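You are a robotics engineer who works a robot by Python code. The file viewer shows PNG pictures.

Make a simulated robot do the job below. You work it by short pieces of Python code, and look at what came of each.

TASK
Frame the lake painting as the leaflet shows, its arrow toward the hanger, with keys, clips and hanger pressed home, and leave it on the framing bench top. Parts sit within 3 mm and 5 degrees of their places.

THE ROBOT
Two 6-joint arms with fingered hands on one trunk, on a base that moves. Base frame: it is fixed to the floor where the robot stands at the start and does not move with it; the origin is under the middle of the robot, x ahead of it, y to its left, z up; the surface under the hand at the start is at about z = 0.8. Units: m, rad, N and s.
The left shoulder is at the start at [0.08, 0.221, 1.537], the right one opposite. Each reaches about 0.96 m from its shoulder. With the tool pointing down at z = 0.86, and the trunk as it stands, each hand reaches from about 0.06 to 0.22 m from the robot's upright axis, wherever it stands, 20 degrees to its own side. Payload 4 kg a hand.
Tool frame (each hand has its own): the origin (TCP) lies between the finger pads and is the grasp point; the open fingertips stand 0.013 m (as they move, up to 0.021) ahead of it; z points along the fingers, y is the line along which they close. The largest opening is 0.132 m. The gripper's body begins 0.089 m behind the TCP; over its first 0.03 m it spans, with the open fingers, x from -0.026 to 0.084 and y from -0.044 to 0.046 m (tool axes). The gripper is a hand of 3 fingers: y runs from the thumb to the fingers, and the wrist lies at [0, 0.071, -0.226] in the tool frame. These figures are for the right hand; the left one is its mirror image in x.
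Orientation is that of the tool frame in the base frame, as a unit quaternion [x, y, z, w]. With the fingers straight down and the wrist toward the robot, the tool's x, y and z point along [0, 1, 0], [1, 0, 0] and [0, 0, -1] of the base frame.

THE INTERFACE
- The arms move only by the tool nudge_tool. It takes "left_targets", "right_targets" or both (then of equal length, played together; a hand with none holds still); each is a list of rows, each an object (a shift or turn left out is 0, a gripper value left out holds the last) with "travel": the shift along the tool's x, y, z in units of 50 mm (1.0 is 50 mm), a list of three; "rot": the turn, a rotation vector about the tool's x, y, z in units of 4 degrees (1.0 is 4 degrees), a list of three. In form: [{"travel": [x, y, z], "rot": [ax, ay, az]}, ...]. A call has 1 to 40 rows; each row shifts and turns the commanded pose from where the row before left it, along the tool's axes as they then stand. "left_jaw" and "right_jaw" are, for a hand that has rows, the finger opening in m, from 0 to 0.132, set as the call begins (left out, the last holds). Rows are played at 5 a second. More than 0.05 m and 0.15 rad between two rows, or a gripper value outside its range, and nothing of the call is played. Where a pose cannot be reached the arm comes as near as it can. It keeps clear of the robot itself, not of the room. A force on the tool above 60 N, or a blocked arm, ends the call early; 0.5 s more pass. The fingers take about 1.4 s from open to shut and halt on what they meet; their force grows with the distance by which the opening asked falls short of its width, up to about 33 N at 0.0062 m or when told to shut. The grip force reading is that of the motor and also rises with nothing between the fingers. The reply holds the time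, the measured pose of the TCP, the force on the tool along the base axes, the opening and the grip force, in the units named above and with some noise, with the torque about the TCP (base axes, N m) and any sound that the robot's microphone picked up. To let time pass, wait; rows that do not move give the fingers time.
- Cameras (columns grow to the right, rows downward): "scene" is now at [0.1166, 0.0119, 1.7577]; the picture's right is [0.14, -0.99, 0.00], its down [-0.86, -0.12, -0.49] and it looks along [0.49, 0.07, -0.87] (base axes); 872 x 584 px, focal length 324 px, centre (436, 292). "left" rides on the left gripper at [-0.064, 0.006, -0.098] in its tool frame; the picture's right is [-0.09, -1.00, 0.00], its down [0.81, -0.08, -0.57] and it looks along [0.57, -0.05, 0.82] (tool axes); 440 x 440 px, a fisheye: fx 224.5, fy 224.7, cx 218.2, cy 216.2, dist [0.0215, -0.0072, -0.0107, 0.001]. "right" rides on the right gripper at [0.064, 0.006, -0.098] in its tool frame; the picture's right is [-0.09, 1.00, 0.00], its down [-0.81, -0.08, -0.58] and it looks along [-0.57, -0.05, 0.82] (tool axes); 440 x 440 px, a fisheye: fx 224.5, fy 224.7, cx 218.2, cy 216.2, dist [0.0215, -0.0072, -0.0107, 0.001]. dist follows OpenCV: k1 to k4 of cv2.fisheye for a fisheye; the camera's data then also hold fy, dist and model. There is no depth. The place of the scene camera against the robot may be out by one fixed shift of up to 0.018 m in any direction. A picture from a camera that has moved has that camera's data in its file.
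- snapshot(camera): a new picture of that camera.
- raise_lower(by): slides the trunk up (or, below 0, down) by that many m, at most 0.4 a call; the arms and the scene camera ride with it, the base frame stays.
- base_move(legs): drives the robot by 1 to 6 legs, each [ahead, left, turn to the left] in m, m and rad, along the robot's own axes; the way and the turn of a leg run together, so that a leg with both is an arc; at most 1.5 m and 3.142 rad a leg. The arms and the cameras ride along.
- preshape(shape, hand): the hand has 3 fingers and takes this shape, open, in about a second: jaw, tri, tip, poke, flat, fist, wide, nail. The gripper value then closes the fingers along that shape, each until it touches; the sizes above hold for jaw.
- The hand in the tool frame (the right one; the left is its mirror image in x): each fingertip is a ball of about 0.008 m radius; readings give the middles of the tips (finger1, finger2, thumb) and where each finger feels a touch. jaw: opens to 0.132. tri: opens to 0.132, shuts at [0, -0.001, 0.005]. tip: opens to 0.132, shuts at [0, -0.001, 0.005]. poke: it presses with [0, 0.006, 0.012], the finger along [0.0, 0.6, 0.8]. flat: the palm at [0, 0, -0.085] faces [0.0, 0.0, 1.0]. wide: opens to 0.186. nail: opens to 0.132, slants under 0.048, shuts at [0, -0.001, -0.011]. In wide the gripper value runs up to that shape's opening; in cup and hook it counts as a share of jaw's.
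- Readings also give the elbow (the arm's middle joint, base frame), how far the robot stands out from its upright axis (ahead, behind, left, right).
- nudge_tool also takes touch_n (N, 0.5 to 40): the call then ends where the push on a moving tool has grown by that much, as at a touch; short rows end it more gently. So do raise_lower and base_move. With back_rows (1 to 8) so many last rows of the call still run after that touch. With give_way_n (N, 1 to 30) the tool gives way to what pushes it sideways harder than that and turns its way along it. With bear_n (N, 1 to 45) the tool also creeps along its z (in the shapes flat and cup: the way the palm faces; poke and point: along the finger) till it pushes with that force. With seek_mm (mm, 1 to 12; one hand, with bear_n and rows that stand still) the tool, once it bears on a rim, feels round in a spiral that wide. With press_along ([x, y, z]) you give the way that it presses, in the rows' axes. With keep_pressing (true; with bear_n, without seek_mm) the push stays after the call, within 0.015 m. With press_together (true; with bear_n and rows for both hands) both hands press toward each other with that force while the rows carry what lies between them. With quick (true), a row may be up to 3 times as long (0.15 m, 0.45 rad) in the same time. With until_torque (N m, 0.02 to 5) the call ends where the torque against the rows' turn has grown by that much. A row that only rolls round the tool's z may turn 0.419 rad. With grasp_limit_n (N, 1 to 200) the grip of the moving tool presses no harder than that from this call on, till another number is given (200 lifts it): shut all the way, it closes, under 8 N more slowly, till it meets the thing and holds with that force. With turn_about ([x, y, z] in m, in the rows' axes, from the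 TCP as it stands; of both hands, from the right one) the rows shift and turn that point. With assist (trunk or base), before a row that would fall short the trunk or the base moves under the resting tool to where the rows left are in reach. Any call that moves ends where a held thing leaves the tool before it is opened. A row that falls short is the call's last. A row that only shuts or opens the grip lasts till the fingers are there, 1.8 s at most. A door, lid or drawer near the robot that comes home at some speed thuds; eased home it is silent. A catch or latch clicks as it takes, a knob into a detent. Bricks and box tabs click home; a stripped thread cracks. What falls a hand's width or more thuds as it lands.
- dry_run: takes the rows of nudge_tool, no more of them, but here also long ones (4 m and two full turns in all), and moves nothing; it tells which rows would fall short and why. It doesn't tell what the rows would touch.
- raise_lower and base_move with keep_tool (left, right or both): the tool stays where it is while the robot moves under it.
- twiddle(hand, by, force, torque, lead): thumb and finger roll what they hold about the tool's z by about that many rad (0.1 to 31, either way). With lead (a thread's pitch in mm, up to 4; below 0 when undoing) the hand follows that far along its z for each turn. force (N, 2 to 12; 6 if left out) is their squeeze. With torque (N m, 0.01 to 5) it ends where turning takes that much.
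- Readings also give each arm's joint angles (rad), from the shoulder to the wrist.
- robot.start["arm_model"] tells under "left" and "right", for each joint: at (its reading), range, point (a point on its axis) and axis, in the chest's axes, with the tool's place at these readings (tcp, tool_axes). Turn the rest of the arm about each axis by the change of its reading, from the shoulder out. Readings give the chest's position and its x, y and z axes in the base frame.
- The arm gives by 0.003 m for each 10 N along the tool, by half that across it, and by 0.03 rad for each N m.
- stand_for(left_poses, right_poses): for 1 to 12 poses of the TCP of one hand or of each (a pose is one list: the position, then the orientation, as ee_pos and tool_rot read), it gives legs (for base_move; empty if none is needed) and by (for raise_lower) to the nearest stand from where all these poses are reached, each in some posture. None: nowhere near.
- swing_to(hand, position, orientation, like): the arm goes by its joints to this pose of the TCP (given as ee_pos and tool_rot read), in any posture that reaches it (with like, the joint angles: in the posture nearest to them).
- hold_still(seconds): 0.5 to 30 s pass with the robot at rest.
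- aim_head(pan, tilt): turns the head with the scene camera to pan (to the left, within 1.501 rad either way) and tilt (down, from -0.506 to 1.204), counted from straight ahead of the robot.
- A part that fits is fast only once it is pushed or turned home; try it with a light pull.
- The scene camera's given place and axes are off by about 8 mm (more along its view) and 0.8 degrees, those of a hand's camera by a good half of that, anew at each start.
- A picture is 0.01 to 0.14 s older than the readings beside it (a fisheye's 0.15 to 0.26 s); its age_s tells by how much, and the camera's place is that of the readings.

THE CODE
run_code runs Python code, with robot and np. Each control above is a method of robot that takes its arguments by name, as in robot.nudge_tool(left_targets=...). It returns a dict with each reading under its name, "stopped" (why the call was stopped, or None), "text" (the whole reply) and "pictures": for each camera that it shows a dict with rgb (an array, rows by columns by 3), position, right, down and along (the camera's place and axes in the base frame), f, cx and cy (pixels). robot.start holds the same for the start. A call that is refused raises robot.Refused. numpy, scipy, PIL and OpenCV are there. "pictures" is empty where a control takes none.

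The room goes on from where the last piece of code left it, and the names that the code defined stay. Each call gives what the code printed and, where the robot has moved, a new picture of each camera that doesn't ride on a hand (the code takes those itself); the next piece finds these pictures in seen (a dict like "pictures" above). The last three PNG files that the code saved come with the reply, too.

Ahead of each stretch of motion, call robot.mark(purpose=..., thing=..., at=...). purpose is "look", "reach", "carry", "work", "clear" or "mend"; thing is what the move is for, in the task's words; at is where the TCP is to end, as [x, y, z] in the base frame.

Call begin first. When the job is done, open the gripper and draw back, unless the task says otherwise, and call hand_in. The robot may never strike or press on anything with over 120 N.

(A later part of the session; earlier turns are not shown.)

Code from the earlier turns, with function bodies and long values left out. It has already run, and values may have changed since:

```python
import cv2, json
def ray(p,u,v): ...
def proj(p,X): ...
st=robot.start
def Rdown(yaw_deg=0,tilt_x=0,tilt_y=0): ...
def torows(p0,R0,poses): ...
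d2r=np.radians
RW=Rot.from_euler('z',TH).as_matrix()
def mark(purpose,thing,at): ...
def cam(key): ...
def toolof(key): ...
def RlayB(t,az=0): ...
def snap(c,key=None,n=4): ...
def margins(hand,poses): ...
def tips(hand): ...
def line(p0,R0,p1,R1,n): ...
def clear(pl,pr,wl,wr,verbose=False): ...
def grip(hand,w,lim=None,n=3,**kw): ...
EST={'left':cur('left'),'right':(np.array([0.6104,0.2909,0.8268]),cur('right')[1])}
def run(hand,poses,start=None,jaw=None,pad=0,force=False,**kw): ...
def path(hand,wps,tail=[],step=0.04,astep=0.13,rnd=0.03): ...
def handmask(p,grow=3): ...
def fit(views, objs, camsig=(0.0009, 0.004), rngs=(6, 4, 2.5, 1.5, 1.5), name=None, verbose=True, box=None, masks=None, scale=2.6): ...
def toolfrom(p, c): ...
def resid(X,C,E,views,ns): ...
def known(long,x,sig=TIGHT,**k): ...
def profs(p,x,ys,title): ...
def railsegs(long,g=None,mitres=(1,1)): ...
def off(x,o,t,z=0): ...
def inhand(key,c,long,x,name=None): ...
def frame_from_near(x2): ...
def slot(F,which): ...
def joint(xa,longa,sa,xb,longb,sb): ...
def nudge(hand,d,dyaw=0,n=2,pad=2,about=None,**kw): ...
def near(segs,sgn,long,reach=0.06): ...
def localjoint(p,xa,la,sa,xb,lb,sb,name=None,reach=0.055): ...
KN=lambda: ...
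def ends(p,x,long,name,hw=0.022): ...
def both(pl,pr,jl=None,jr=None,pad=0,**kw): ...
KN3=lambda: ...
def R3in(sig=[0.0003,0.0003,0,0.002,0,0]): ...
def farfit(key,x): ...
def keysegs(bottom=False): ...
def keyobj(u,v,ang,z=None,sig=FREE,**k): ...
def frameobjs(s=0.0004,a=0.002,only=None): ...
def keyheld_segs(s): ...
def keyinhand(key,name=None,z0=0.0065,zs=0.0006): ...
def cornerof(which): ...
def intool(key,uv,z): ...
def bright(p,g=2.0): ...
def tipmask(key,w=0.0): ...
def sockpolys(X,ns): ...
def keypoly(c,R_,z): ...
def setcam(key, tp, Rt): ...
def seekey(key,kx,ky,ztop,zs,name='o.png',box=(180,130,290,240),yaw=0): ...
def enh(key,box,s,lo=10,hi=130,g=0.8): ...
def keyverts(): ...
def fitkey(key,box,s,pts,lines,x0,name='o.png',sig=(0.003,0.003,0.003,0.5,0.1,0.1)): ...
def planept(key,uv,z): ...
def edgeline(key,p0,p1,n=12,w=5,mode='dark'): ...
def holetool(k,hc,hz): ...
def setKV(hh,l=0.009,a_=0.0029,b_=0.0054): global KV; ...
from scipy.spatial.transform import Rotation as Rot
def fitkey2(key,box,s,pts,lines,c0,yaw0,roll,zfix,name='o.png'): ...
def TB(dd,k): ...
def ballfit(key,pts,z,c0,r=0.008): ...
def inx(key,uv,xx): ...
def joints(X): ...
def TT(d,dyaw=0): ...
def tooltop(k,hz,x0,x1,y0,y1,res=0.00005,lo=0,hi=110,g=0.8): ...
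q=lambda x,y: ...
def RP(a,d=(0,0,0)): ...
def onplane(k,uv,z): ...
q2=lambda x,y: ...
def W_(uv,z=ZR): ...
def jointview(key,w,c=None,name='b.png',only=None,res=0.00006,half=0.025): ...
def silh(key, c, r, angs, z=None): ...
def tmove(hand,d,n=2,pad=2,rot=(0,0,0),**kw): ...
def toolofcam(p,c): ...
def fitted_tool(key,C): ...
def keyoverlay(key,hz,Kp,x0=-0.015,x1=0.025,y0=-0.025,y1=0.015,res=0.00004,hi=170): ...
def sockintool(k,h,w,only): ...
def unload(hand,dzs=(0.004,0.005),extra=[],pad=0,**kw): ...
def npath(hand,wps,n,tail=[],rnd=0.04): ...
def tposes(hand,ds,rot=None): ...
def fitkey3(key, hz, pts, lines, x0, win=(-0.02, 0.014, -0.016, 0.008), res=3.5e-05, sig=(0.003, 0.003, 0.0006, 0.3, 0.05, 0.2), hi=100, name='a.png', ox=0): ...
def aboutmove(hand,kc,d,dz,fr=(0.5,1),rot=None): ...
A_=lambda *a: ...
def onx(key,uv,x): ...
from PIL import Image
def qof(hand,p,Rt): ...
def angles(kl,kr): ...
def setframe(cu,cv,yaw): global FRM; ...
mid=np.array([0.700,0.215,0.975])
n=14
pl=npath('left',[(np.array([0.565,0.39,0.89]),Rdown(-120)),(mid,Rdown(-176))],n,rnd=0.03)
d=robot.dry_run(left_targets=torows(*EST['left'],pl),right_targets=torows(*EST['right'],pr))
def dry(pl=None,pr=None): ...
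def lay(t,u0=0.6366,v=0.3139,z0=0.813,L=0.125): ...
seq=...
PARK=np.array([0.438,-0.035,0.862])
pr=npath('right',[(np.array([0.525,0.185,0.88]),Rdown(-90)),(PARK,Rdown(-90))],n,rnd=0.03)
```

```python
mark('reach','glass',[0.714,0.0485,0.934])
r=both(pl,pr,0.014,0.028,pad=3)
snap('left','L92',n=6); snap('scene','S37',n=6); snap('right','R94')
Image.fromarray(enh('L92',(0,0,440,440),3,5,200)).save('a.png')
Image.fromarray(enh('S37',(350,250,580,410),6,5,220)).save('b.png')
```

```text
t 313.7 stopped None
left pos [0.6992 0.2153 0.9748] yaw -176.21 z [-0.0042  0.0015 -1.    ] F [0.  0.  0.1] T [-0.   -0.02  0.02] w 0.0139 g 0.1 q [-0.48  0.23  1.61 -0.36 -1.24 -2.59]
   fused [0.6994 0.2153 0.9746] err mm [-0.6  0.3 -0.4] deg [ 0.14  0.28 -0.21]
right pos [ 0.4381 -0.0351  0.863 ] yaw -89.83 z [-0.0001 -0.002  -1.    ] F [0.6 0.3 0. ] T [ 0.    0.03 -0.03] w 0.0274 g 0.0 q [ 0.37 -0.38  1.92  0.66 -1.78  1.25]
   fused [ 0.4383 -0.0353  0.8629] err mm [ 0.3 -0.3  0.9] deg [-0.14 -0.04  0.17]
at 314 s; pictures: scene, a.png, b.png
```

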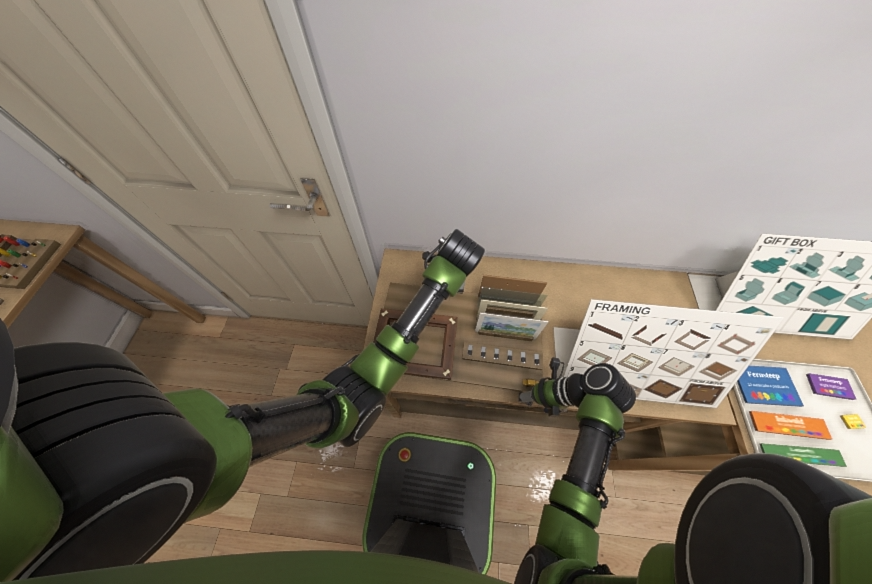

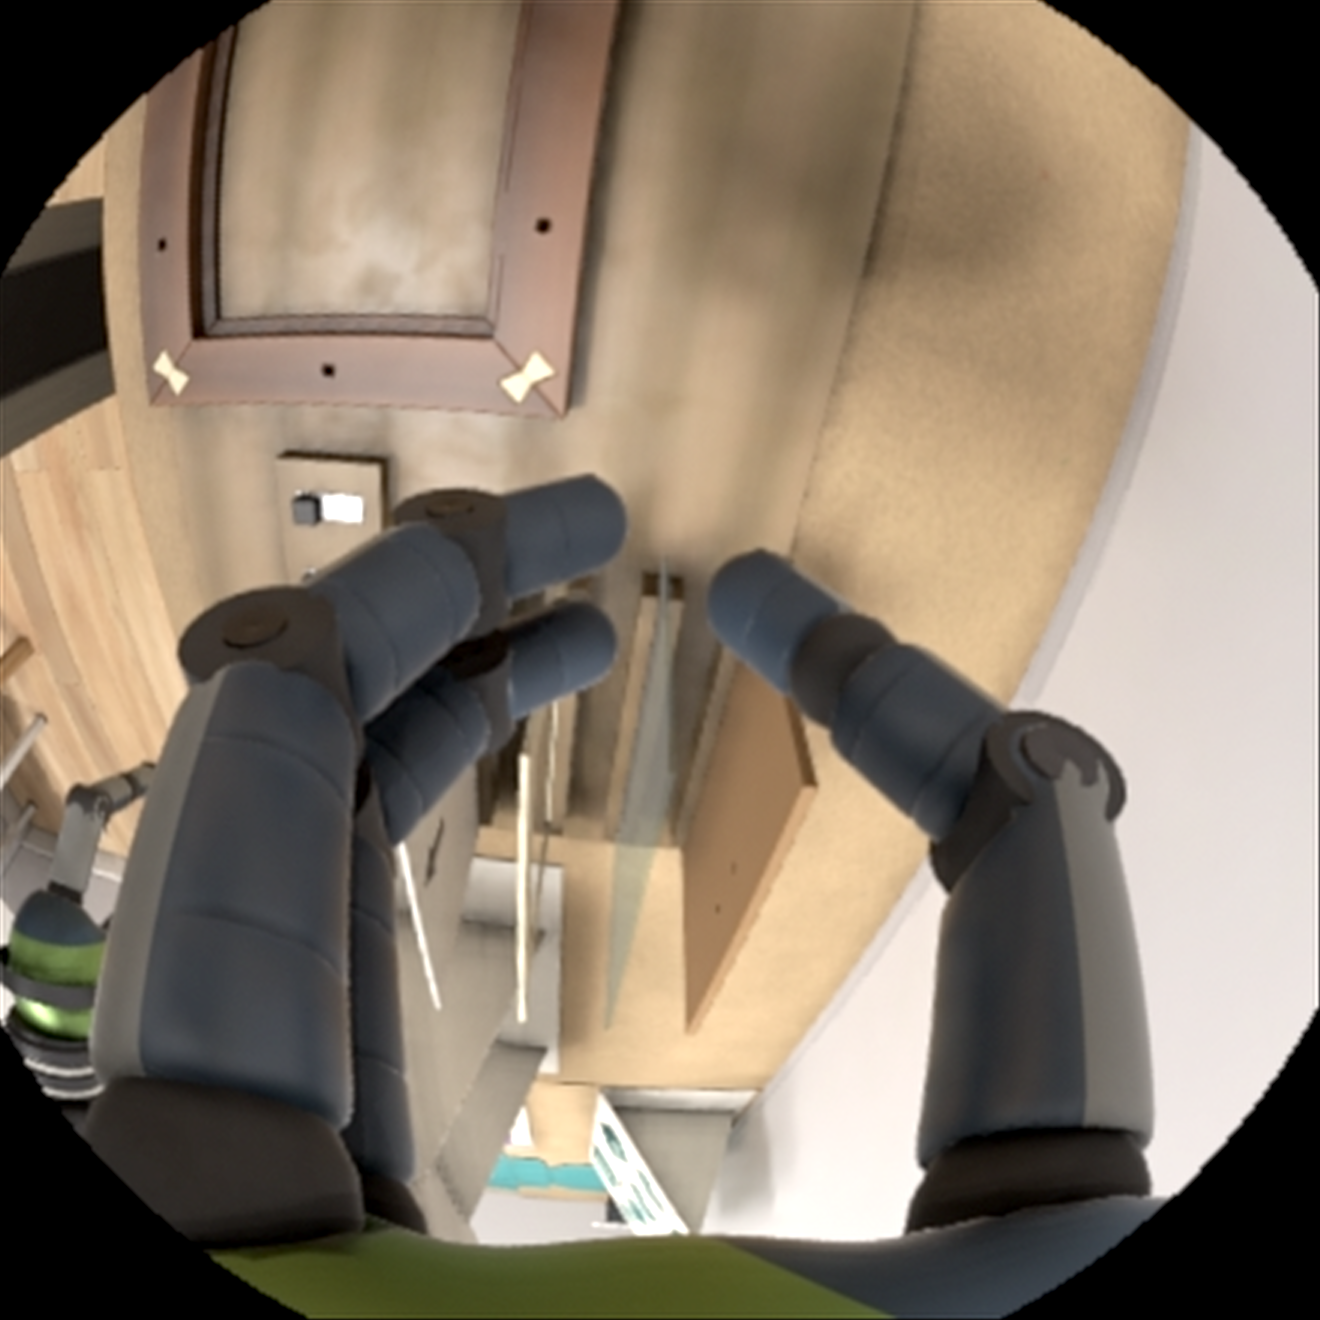

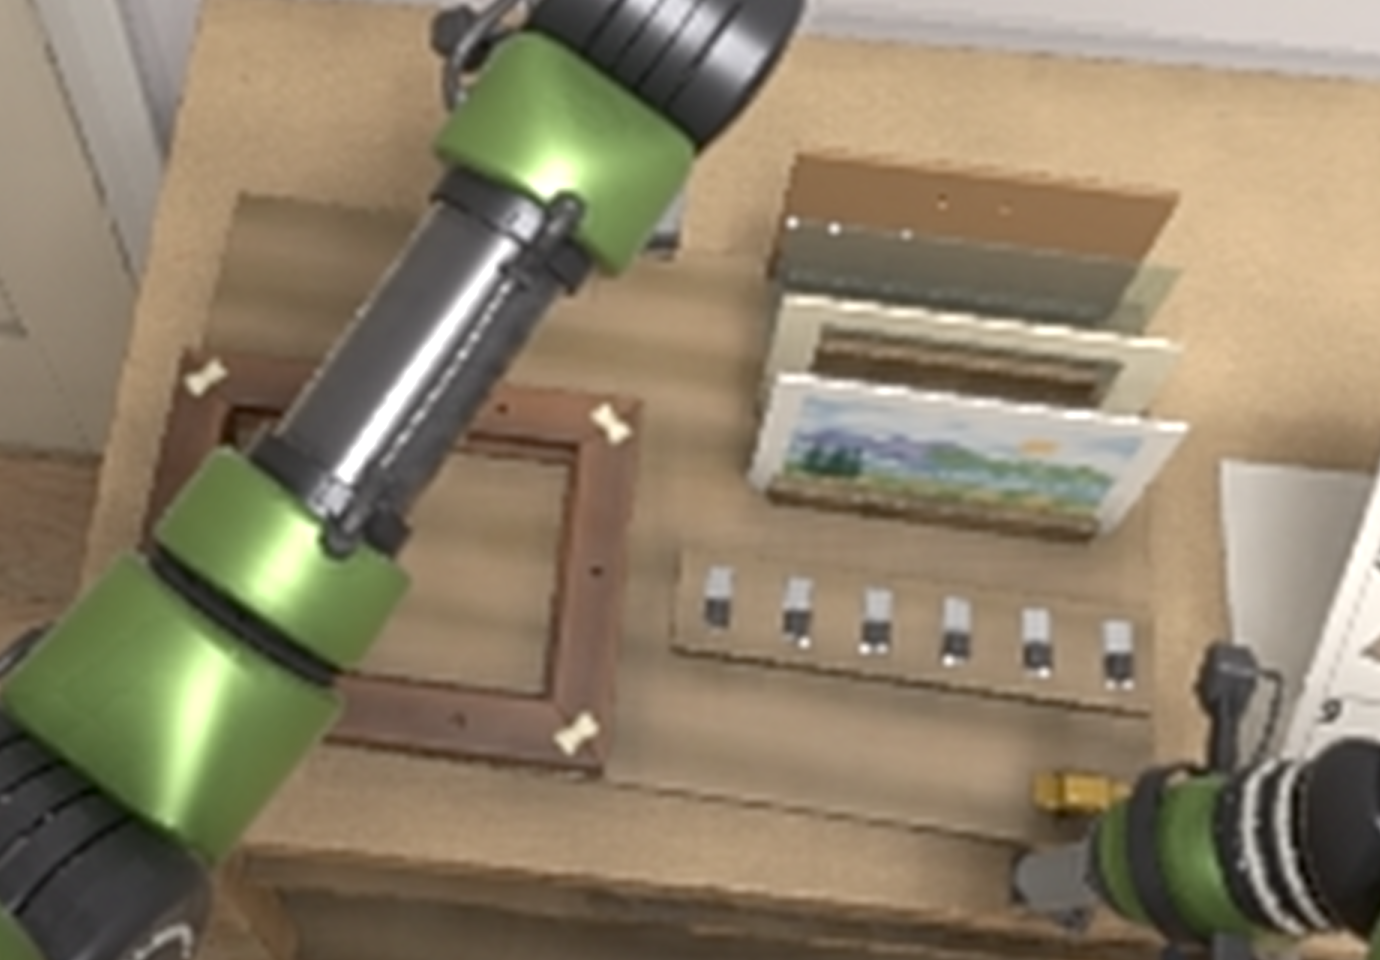

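```python
X,cams,E=fit('L92',frameobjs(0.002,0.004,only=('R1','R2','R4')),camsig=(0.0008,0.004))
im=enh('L92',(150,175,290,355),8,20,230,1.0); im=np.ascontiguousarray(im)
def sheetpoly(u,v0,z0,W=0.18,H=0.13,lean=0,yaw=0):
    P=np.array([[0,-W/2,0],[0,W/2,0],[0,W/2,H],[0,-W/2,H],[0,-W/2,0]]); Pd=np.concatenate([np.linspace(P[i],P[i+1],15) for i in range(4)])
    return Pd@Rot.from_euler('yz',[lean,yaw],degrees=True).as_matrix().T+[u,v0,z0]
im2=im.copy()
for u in(0.634,0.674,0.714,0.754):
    q=(proj(cam('L92'),sheetpoly(u,0.0485,0.808))-[150,175])*8
    cv2.polylines(im2,[(q*16).astype(np.int32)],False,(255,0,0),1,cv2.LINE_AA,4)
Image.fromarray(im).save('a.png'); Image.fromarray(im2).save('b.png')
```

```text
cam L92 d mm [-0.32 -0.64 -0.62] deg [ 0.02 -0.17  0.17]
  R1 [0.5734 0.2104 0.8238] yaw -88.67  n 159 mad 0.24
  R2 [0.4918 0.3132 0.8238] yaw 181.12  n 113 mad 0.15
  R4 [0.6508 0.3171 0.8238] yaw 1.09  n 116 mad 0.17
at 314 s; pictures: a.png, b.png
```

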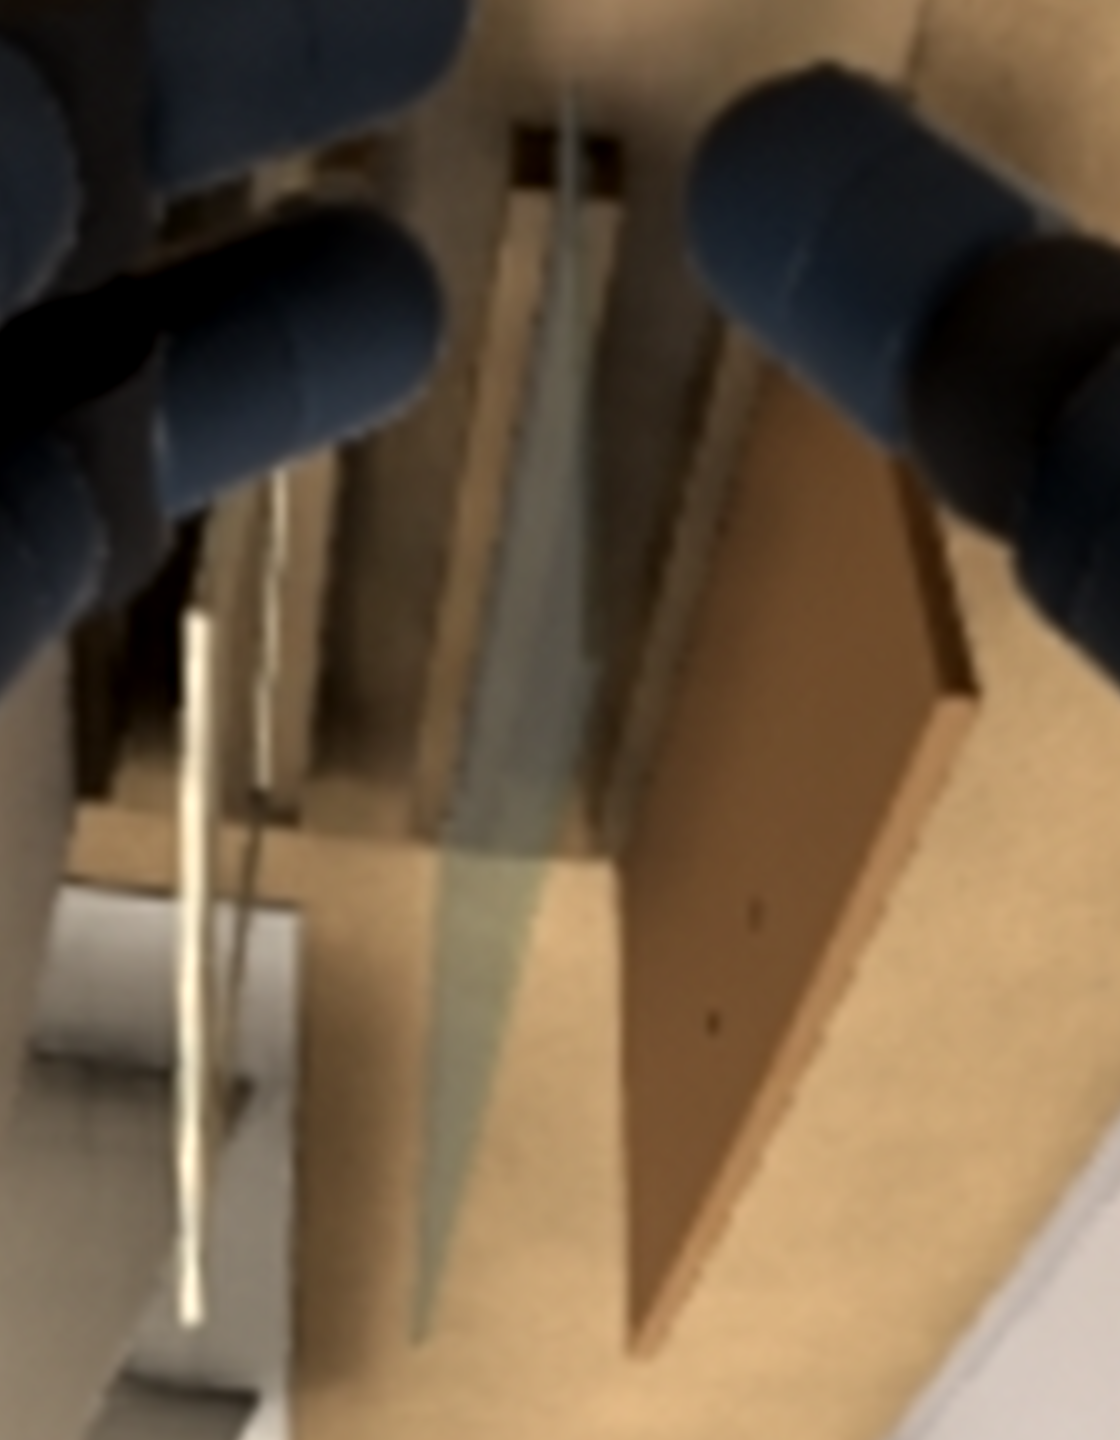

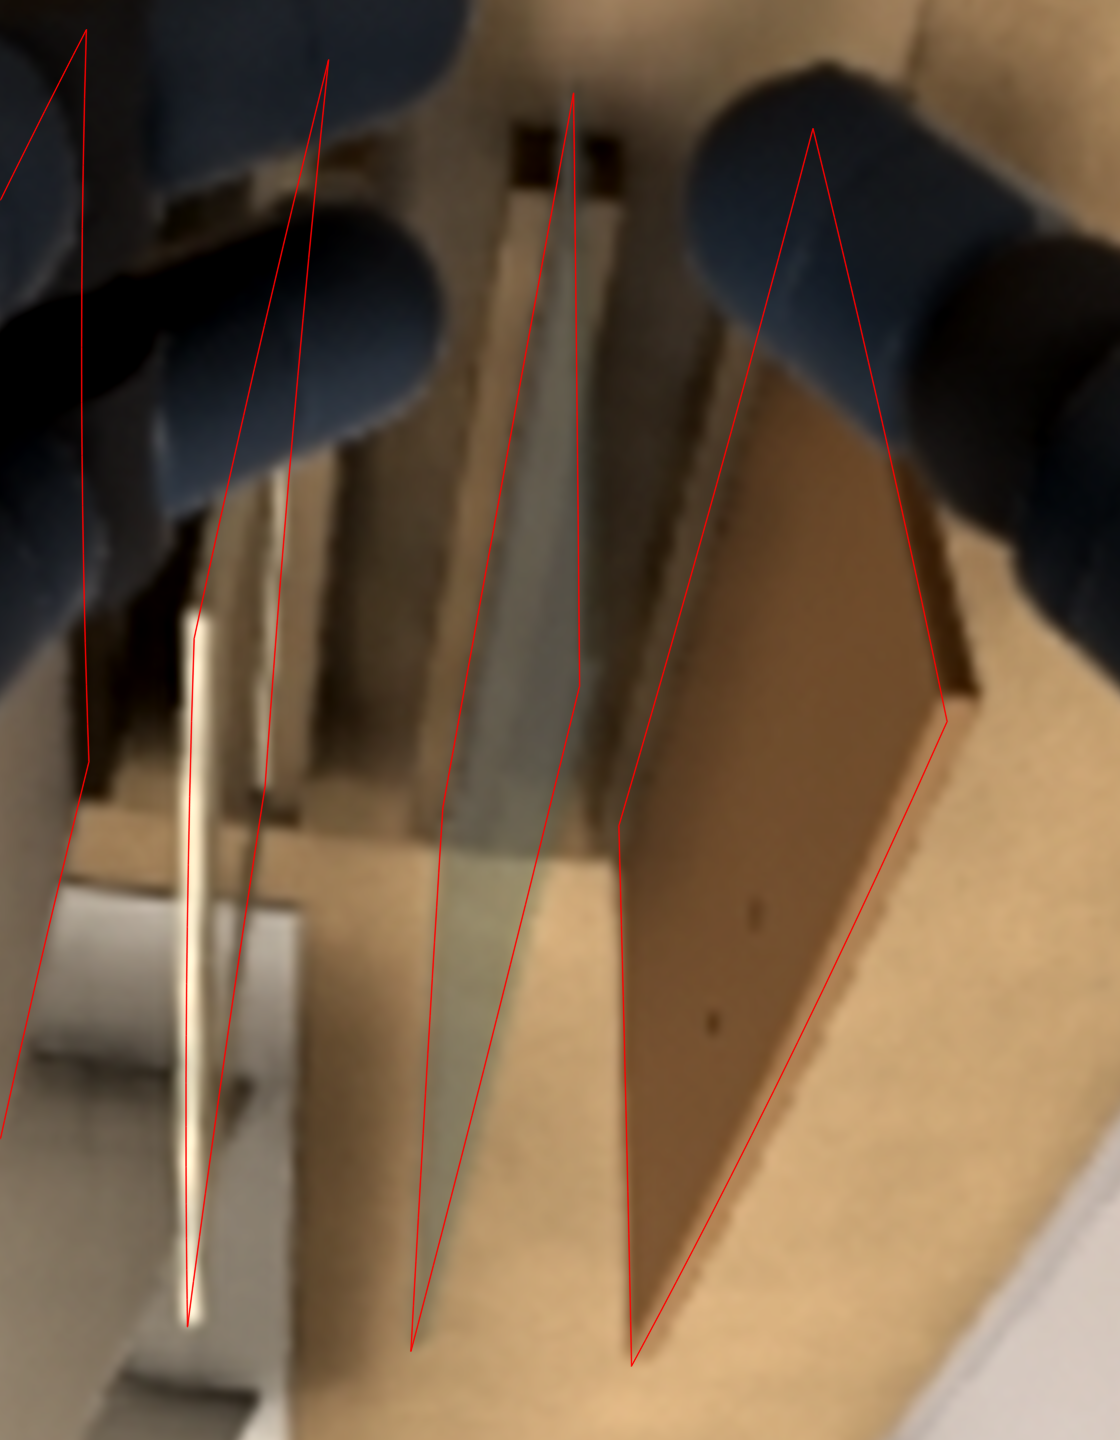

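```python
def bp(c,uv,axis,val):
    d=ray(c,*uv); return c['position']+d*(val-c['position'][axis])/d[axis]
for c in (cam('L92'),cams['L92']):
    f=lambda x,y:(150+x/8,175+y/8)
    b=bp(c,f(567,88),2,0.806); print('glass BL',b)
    for nm,tl,tr in (('glass',(590,660),(420,1345)),('mat',(197,612),(190,1324)),('backN',(940,694),(633,1357)),('backF',(978,700),(655,1357))):
        a=bp(c,f(*tl),1,b[1]); e=bp(c,f(*tr),2,a[2]); print(nm,a,e,'W %.4f'%(a[1]-e[1]))
    print('slot wall',bp(c,f(513,122),2,0.806),bp(c,f(625,138),2,0.806)); w=bp(c,f(513,122),2,0.806); print(bp(c,f(510,188),1,w[1]))
```

```text
glass BL [0.7131 0.1382 0.806 ]
glass [0.7152 0.1382 0.9338] [ 0.7162 -0.0485  0.9338] W 0.1866
mat [0.6737 0.1382 0.9338] [ 0.674  -0.0503  0.9338] W 0.1885
backN [0.754  0.1382 0.9337] [ 0.7556 -0.0477  0.9337] W 0.1858
backF [0.7584 0.1382 0.9341] [ 0.7595 -0.0462  0.9341] W 0.1843
slot wall [0.7053 0.1305 0.806 ] [0.724  0.1305 0.806 ]
[0.7053 0.1305 0.8273]
glass BL [0.7139 0.138  0.806 ]
glass [0.7157 0.138  0.9336] [ 0.7171 -0.0481  0.9336] W 0.1860
mat [0.6743 0.138  0.9336] [ 0.6751 -0.0498  0.9336] W 0.1877
backN [0.7544 0.138  0.9334] [ 0.7565 -0.0474  0.9334] W 0.1854
backF [0.7588 0.138  0.9339] [ 0.7603 -0.046   0.9339] W 0.1839
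slot wall [0.7061 0.1303 0.806 ] [0.7249 0.1303 0.806 ]
[0.7061 0.1303 0.8272]
at 314 s; pictures: none, as the robot has not moved
```

```python
ps=path('left',[(np.array([0.7150,0.10,0.972]),Rdown(-180)),(np.array([0.7150,0.047,0.961]),Rdown(-180))],rnd=0.02)
r=run('left',ps,pad=3)
snap('left','L93',n=6)
Image.fromarray(enh('L93',(0,0,440,440),3,5,200)).save('a.png')
```

```text
t 315.4 stopped None rows 8 margin 0.344
left pos [0.7139 0.0473 0.9608] yaw -179.87 z [ 0.0042 -0.0017 -1.    ] F [-0.2 -0.2  0.2] T [-0.02  0.02 -0.03] w 0.0139 g 0.0 q [-0.73  0.53  1.13 -0.5  -1.14 -2.32]
   fused [0.7146 0.0469 0.9615] err mm [-0.4 -0.1  0.5] deg [-0.01 -0.26  0.15]
at 315 s; pictures: scene, a.png
```

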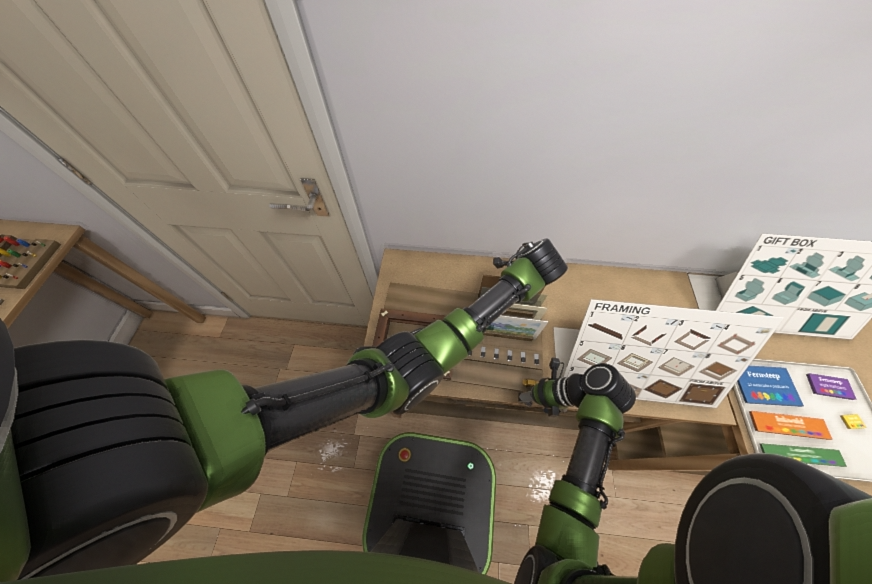

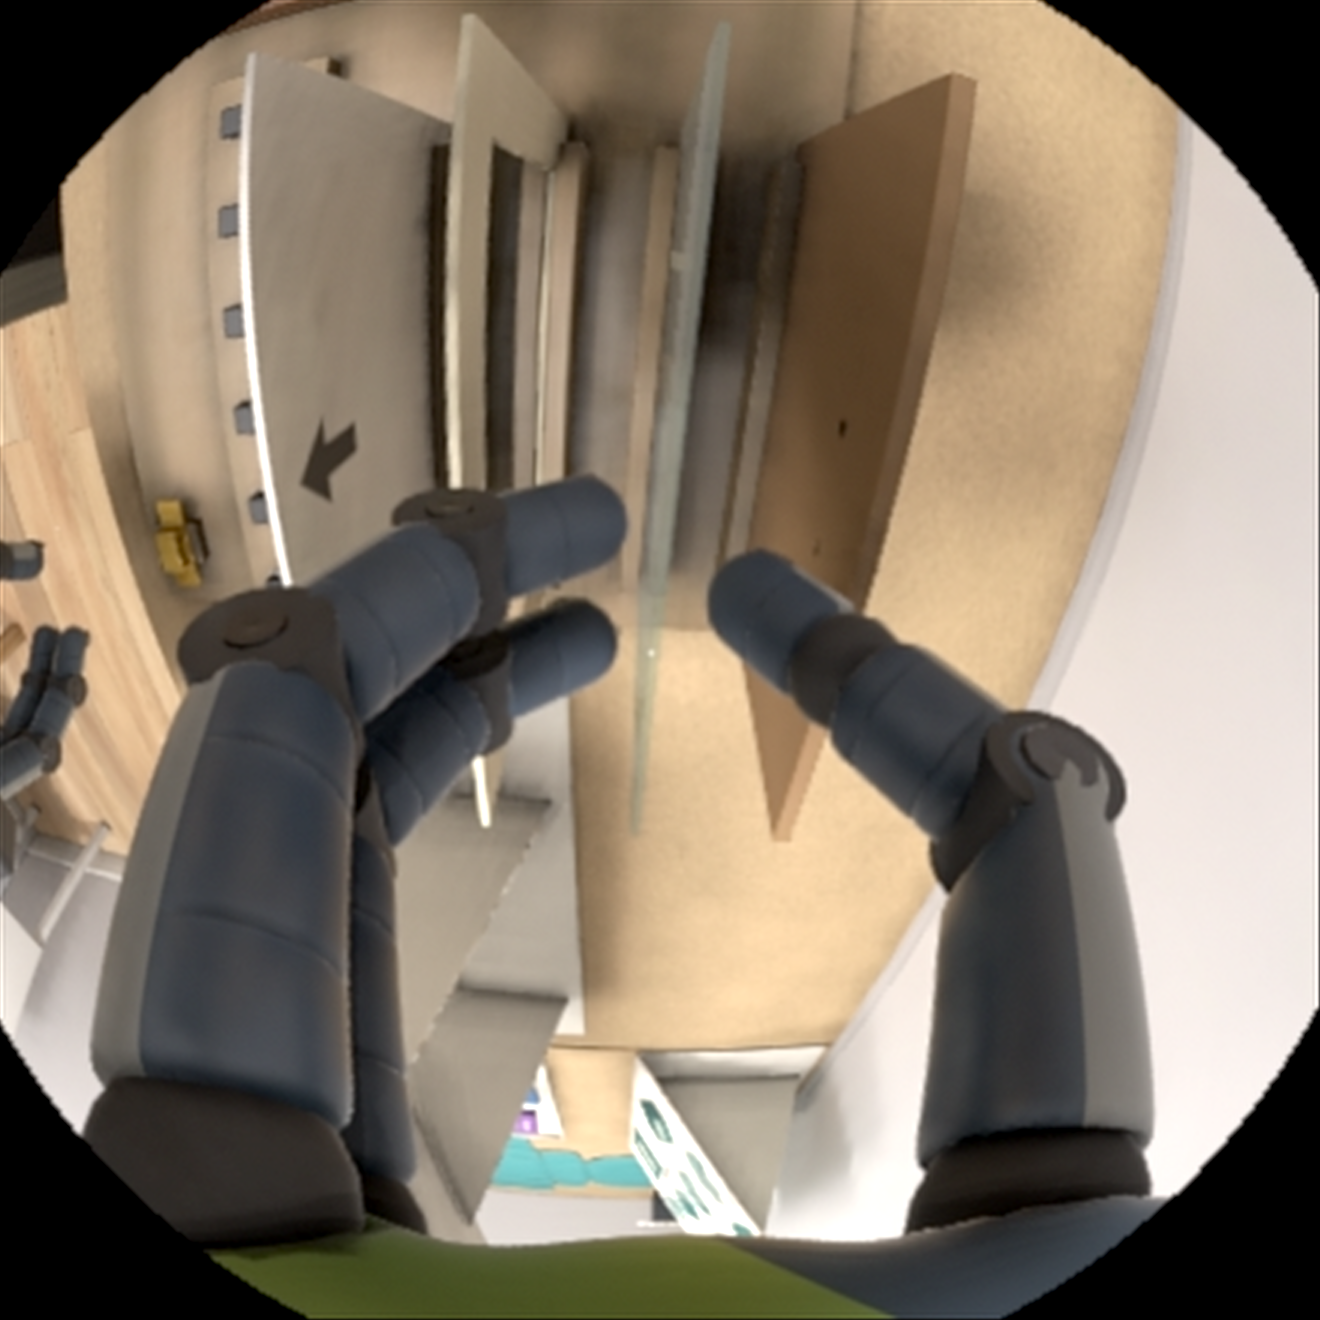

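```python
def tri(obs):
    A=np.zeros((3,3)); b=np.zeros(3)
    for c,uv in obs:
        d=ray(c,*uv); M=np.eye(3)-np.outer(d,d); A+=M; b+=M@c['position']
    return np.linalg.solve(A,b)
f=lambda x,y:(150+x/8,175+y/8); g=lambda x,y:(x/3,y/3)
c2,c3=cam('L92'),cam('L93')
for nm,a,b in (('glassTL',(590,660),(724,24)),('glassTR',(420,1345),(635,835)),('matTL',(197,612),(469,15)),('matTR',(190,1324),(486,826)),('backTLn',(940,694),(950,74)),('backTLf',(978,700),(976,82)),('backTRn',(633,1357),(775,840)),('backTRf',(655,1357),(790,842))):
    print(nm,tri([(c2,f(*a)),(c3,g(*b))]).round(4),' on z=.936:',bp(c3,g(*b),2,0.936).round(4))
print(bp(c3,g(252,53),2,0.936))
print(toolof('L93')[0],toolof('L92')[0])
Image.fromarray(np.hstack([enh('L93',(60,0,340,60),5,20,230,1.0)])).save('a.png')
Image.fromarray(enh('L93',(140,230,290,300),8,20,255,1.0)).save('b.png')
```

```text
glassTL [0.7158 0.1416 0.9372]  on z=.936: [0.717  0.1422 0.936 ]
glassTR [ 0.7165 -0.043   0.936 ]  on z=.936: [ 0.7173 -0.0428  0.936 ]
matTL [0.6752 0.1421 0.9374]  on z=.936: [0.676  0.1426 0.936 ]
matTR [ 0.6749 -0.0446  0.9359]  on z=.936: [ 0.6756 -0.044   0.936 ]
backTLn [0.7536 0.1415 0.9374]  on z=.936: [0.7555 0.1422 0.936 ]
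backTLf [0.7581 0.1415 0.9379]  on z=.936: [0.7605 0.1424 0.936 ]
backTRn [ 0.7554 -0.0414  0.9366]  on z=.936: [ 0.7569 -0.0425  0.936 ]
backTRf [ 0.76   -0.0429  0.9359]  on z=.936: [ 0.7615 -0.0432  0.936 ]
[0.6348 0.1425 0.936 ]
[0.7153 0.0466 0.9621] [0.6996 0.2154 0.9744]
at 315 s; pictures: a.png, b.png
```

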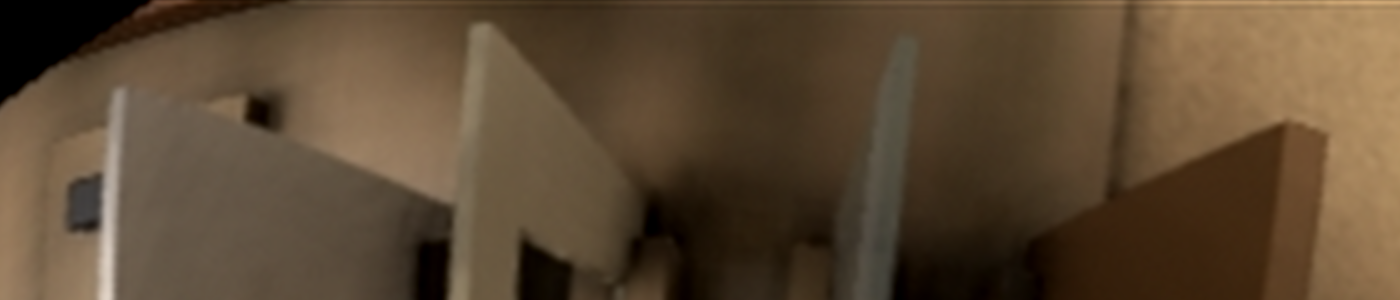

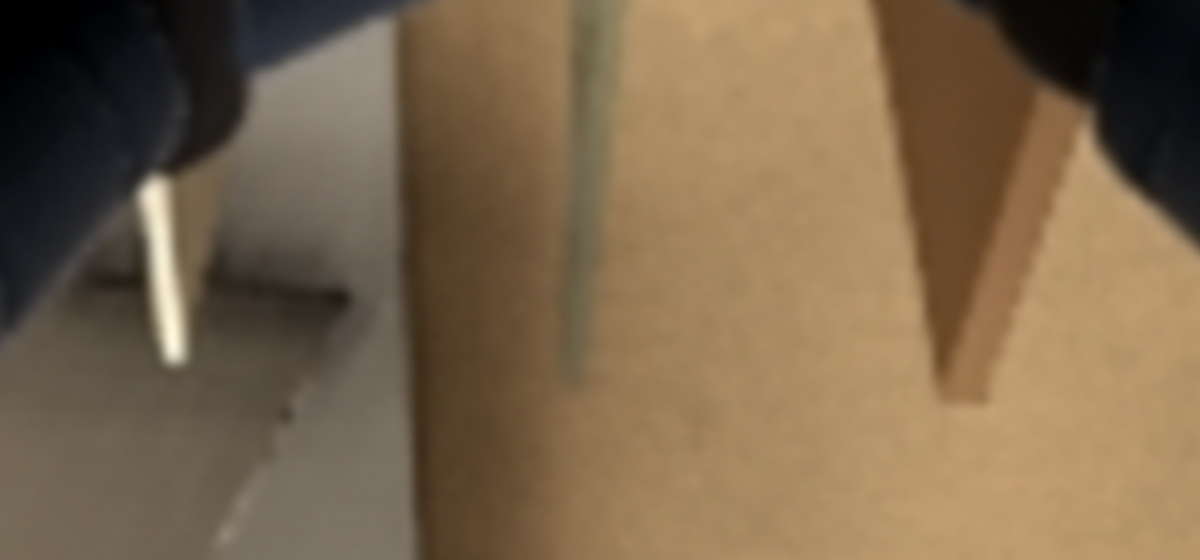

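```python
p,Rt=toolof('L93'); pf,Rf=EST['left']; print(pf)
tgt=np.array([pf[0]+0.0006,pf[1]+0.0032,0.9338])
ps=line(pf,Rf,tgt+[0,0,0.014],Rdown(-179.9),2)+line(tgt+[0,0,0.014],Rdown(-179.9),tgt,Rdown(-179.9),2)
r=run('left',ps,pad=3)
snap('left','L94',n=6)
Image.fromarray(enh('L94',(0,0,440,440),3,5,200)).save('a.png')
```

```text
[0.7147 0.0469 0.9613]
t 316.8 stopped None rows 7 margin 0.284
left pos [0.7158 0.0497 0.9328] yaw -179.71 z [-0.0043 -0.0012 -1.    ] F [-0.4  0.6 -0.1] T [ 0.02 -0.02  0.03] w 0.0139 g 0.0 q [-0.72  0.54  1.03 -0.5  -1.07 -2.29]
   fused [0.7164 0.0496 0.9335] err mm [ 1.1 -0.6 -0.3] deg [-0.03  0.23  0.17]
at 317 s; pictures: scene, a.png
```

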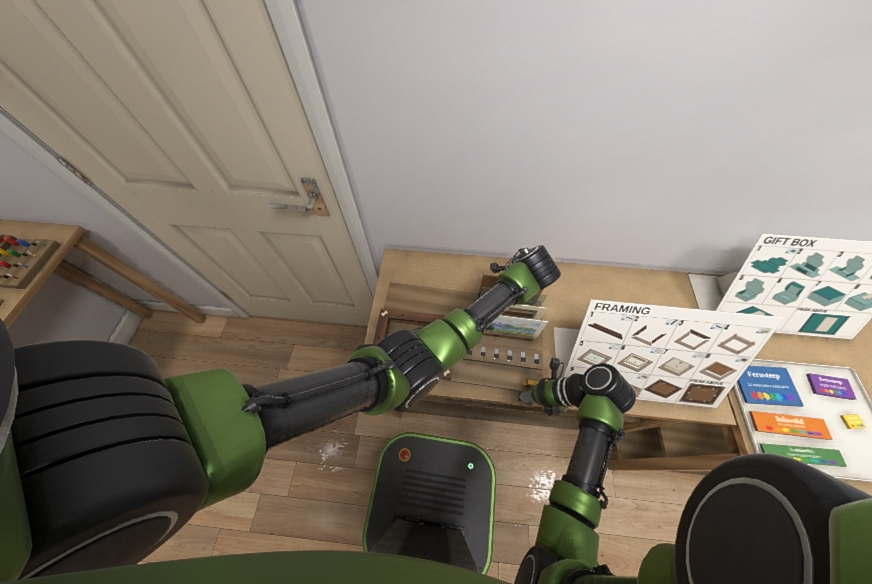

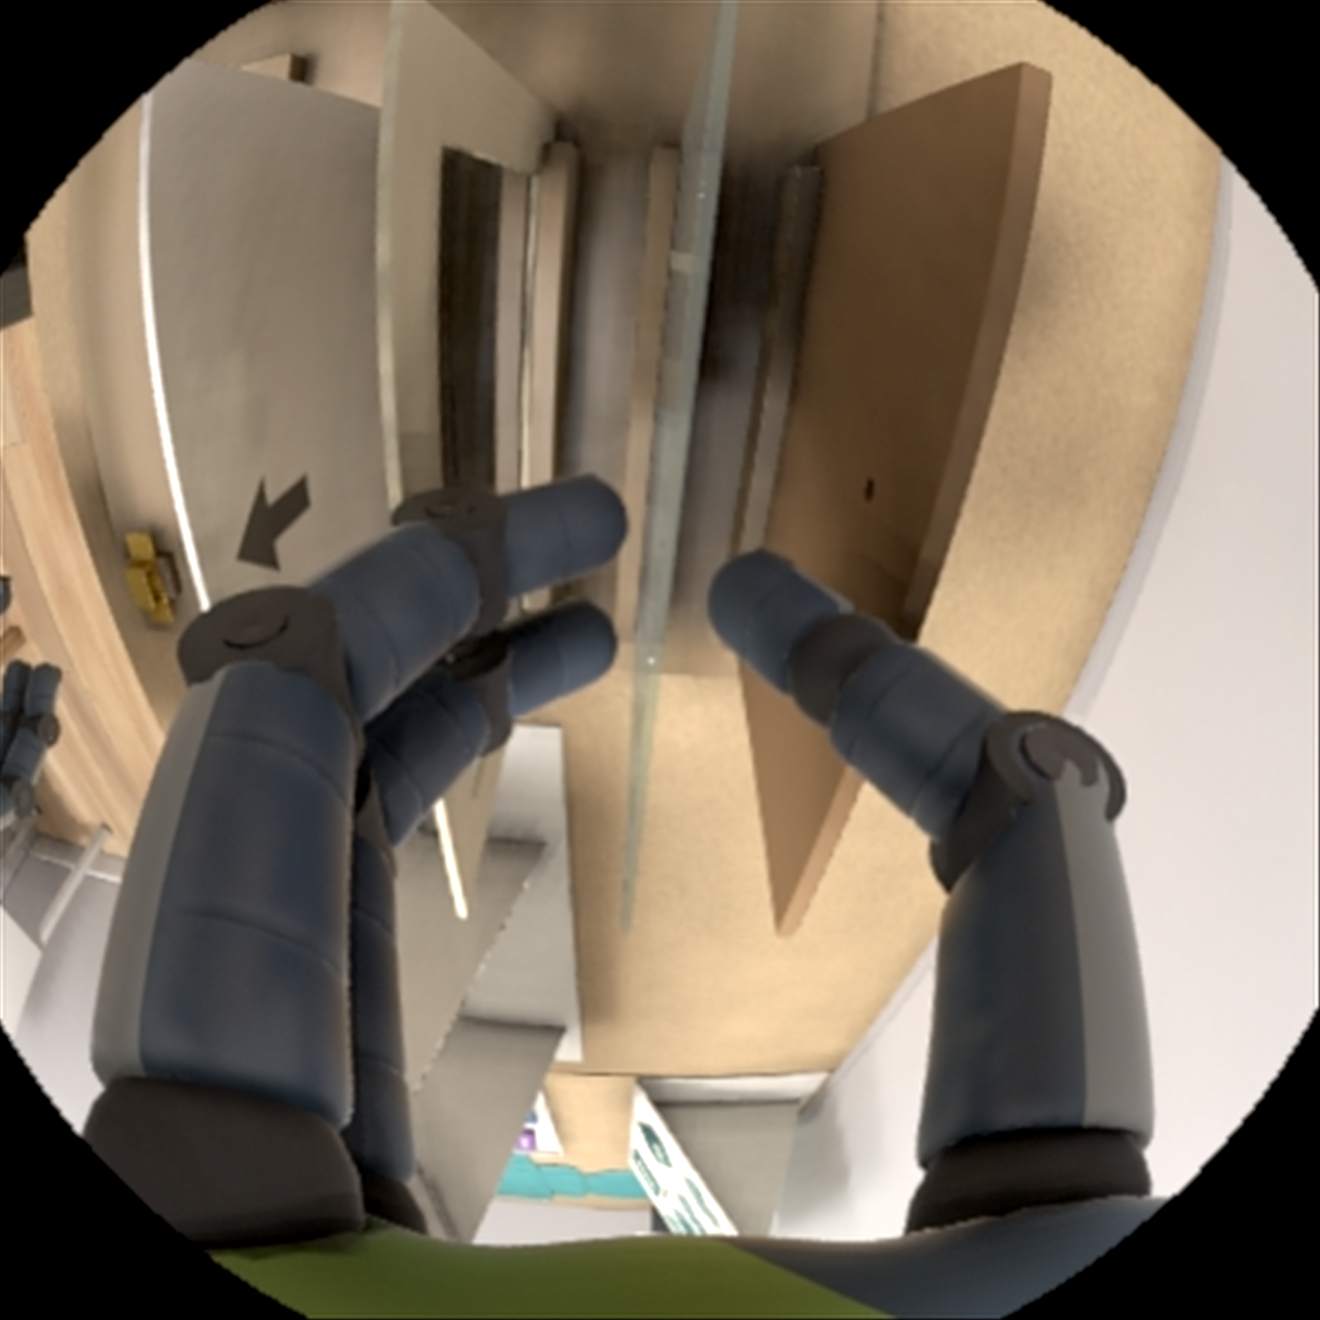

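```python
c4=cam('L94')
for nm,a,b,c in (('glassTR',(420,1345),(635,835),(626,931)),('matTR',(190,1324),(486,826),(462,917)),('backTLn',(940,694),(950,74),(1022,63)),('backTLf',(978,700),(976,82),(1051,74)),('backTRn',(633,1357),(775,840),(779,936)),('backTRf',(655,1357),(790,842),(795,933))):
    print(nm,tri([(c2,f(*a)),(c3,g(*b)),(c4,g(*c))]).round(4),tri([(c3,g(*b)),(c4,g(*c))]).round(4),' on z=.937:',bp(c4,g(*c),2,0.937).round(4))
print(toolof('L94')[0])
mark('reach','glass',EST['left'][0])
r=grip('left',0.0,lim=25,n=4)
print(st.get('left_touch'))
snap('left','L95',n=6)
Image.fromarray(enh('L95',(0,0,440,440),3,5,200)).save('a.png')
```

```text
glassTR [ 0.7169 -0.0435  0.9361] [ 0.7171 -0.0364  0.9411]  on z=.937: [ 0.7176 -0.0435  0.937 ]
matTR [ 0.675  -0.0453  0.9358] [ 0.6768 -0.039   0.94  ]  on z=.937: [ 0.6757 -0.0442  0.937 ]
backTLn [0.7542 0.1414 0.9376] [0.7542 0.1408 0.9397]  on z=.937: [0.7557 0.1415 0.937 ]
backTLf [0.7586 0.1413 0.938 ] [0.7599 0.1417 0.9376]  on z=.937: [0.7603 0.1417 0.937 ]
backTRn [ 0.7557 -0.041   0.9374] [ 0.7545 -0.035   0.942 ]  on z=.937: [ 0.7571 -0.0435  0.937 ]
backTRf [ 0.7603 -0.0422  0.9365] [ 0.7611 -0.0422  0.9369]  on z=.937: [ 0.761  -0.0419  0.937 ]
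[0.717  0.0495 0.9342]
t 318.4 stopped None
  | left_touch: [[-0.0129, 0.0017, 0.0052], [0.0125, 0.0018, 0.0052], [0.0, -0.0005, 0.0026]]
left pos [0.7155 0.0498 0.9324] yaw -179.71 z [-0.0043 -0.0012 -1.    ] F [-0.7 -0.2  0.6] T [ 0.03  0.05 -0.01] w 0.0 g 25.4 q [-0.72  0.54  1.03 -0.5  -1.07 -2.29]
   tips [[-0.0117, 0.0071, 0.005], [0.0117, 0.0078, 0.0053], [0.0003, -0.0058, 0.003]]
[[-0.0129, 0.0017, 0.0052], [0.0125, 0.0018, 0.0052], [0.0, -0.0005, 0.0026]]
at 318 s; pictures: scene, a.png
```

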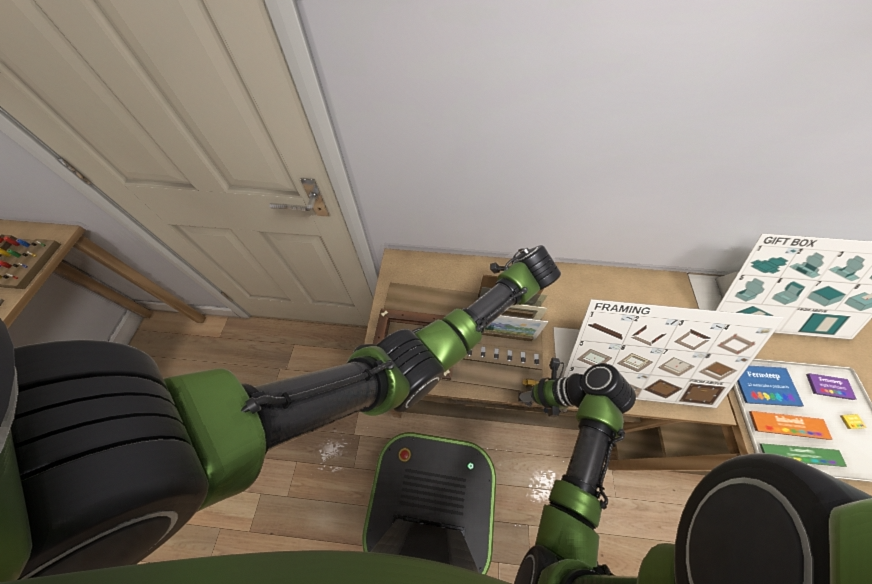

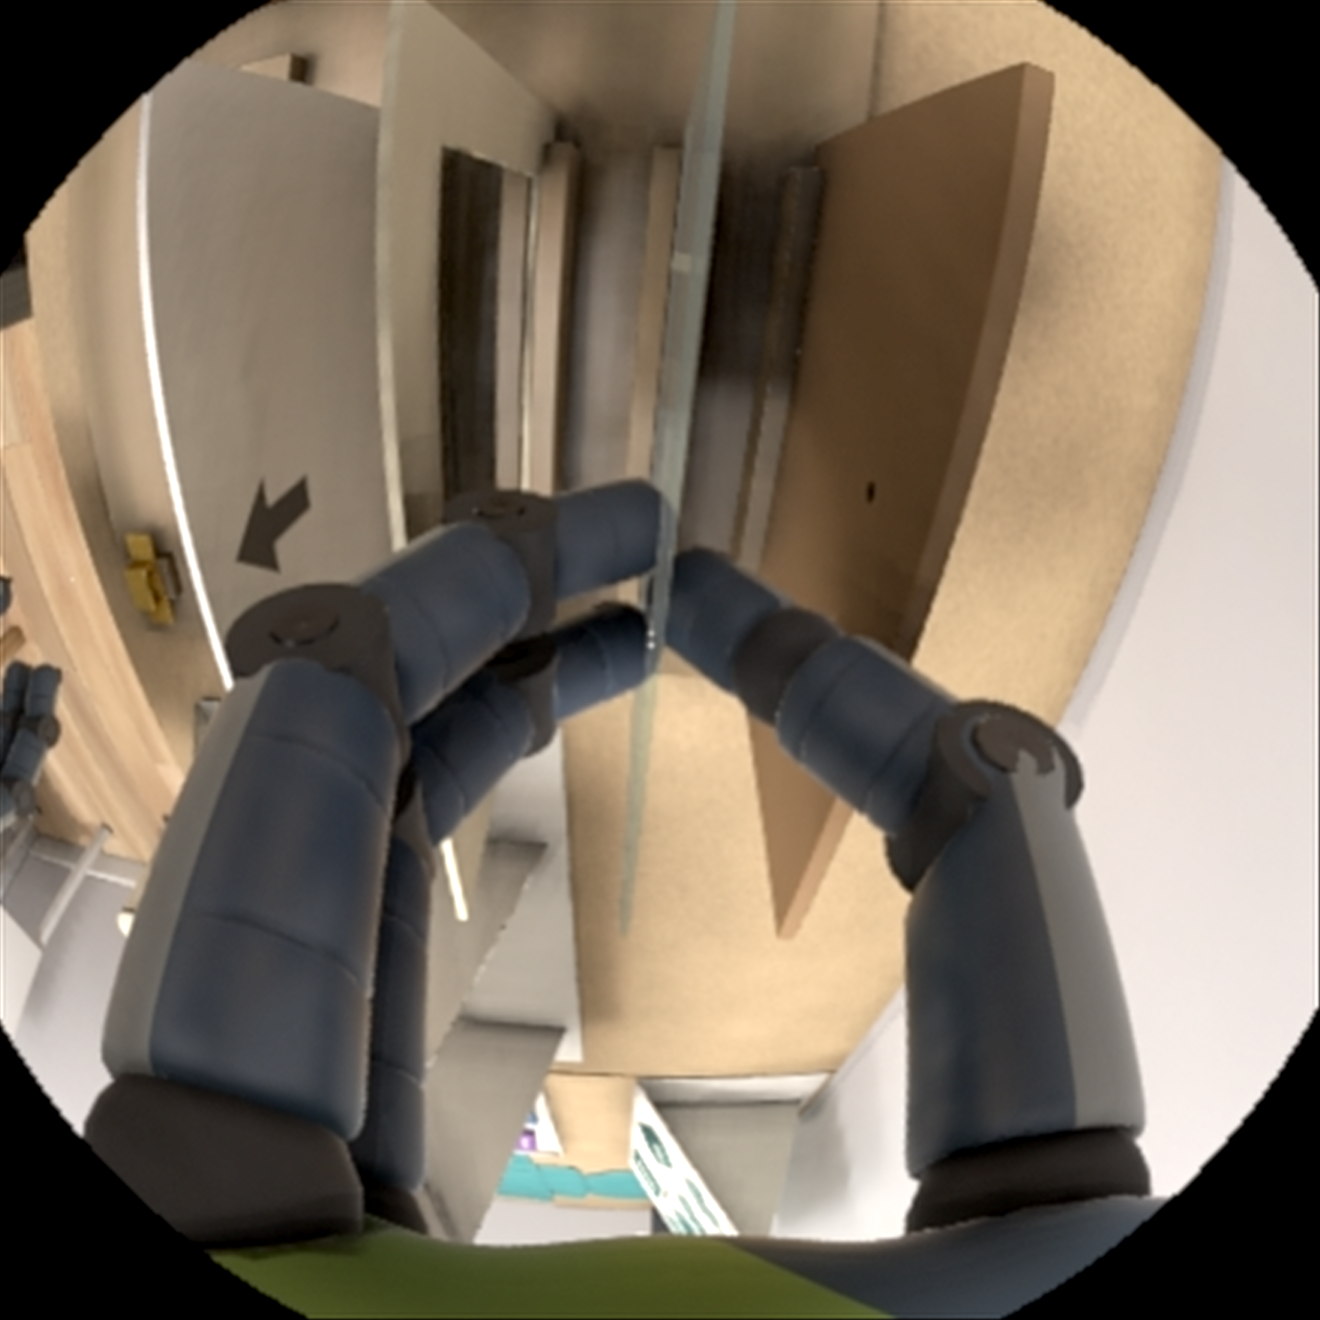

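```python
p,Rt=EST['left']
mark('carry','glass',[0.523,0.314,0.866])
ps=line(p,Rt,p+[0,0,0.012],Rt,2)+line(p+[0,0,0.012],Rt,p+[0,0.004,0.034],Rt,2)
r=run('left',ps,pad=4)
print(RW.T@st['left_mean force'],tips('left'))
snap('left','L96',n=6)
Image.fromarray(enh('L96',(0,0,440,440),3,5,200)).save('a.png')
```

```text
t 320.0 stopped None rows 8 margin 0.299
  | left_touch: [[-0.0126, 0.0018, 0.0036], [0.0121, 0.0025, 0.0039], [-0.0002, -0.0003, 0.0044]]
left pos [0.7161 0.0533 0.9679] yaw -179.71 z [-0.0043 -0.0012 -1.    ] F [ 0.1 -0.4 -0.5] T [ 0.01 -0.01 -0.01] w 0.0 g 25.3 q [-0.71  0.52  1.16 -0.48 -1.16 -2.35]
   fused [0.7168 0.0532 0.9678] err mm [ 1.3 -0.9  0. ] deg [0.01 0.05 0.01]
[ 0.2427  0.1833 -0.5   ] [[-0.0117  0.0071  0.005 ]
 [ 0.0117  0.0078  0.0053]
 [ 0.0003 -0.0058  0.003 ]]
at 320 s; pictures: scene, a.png
```

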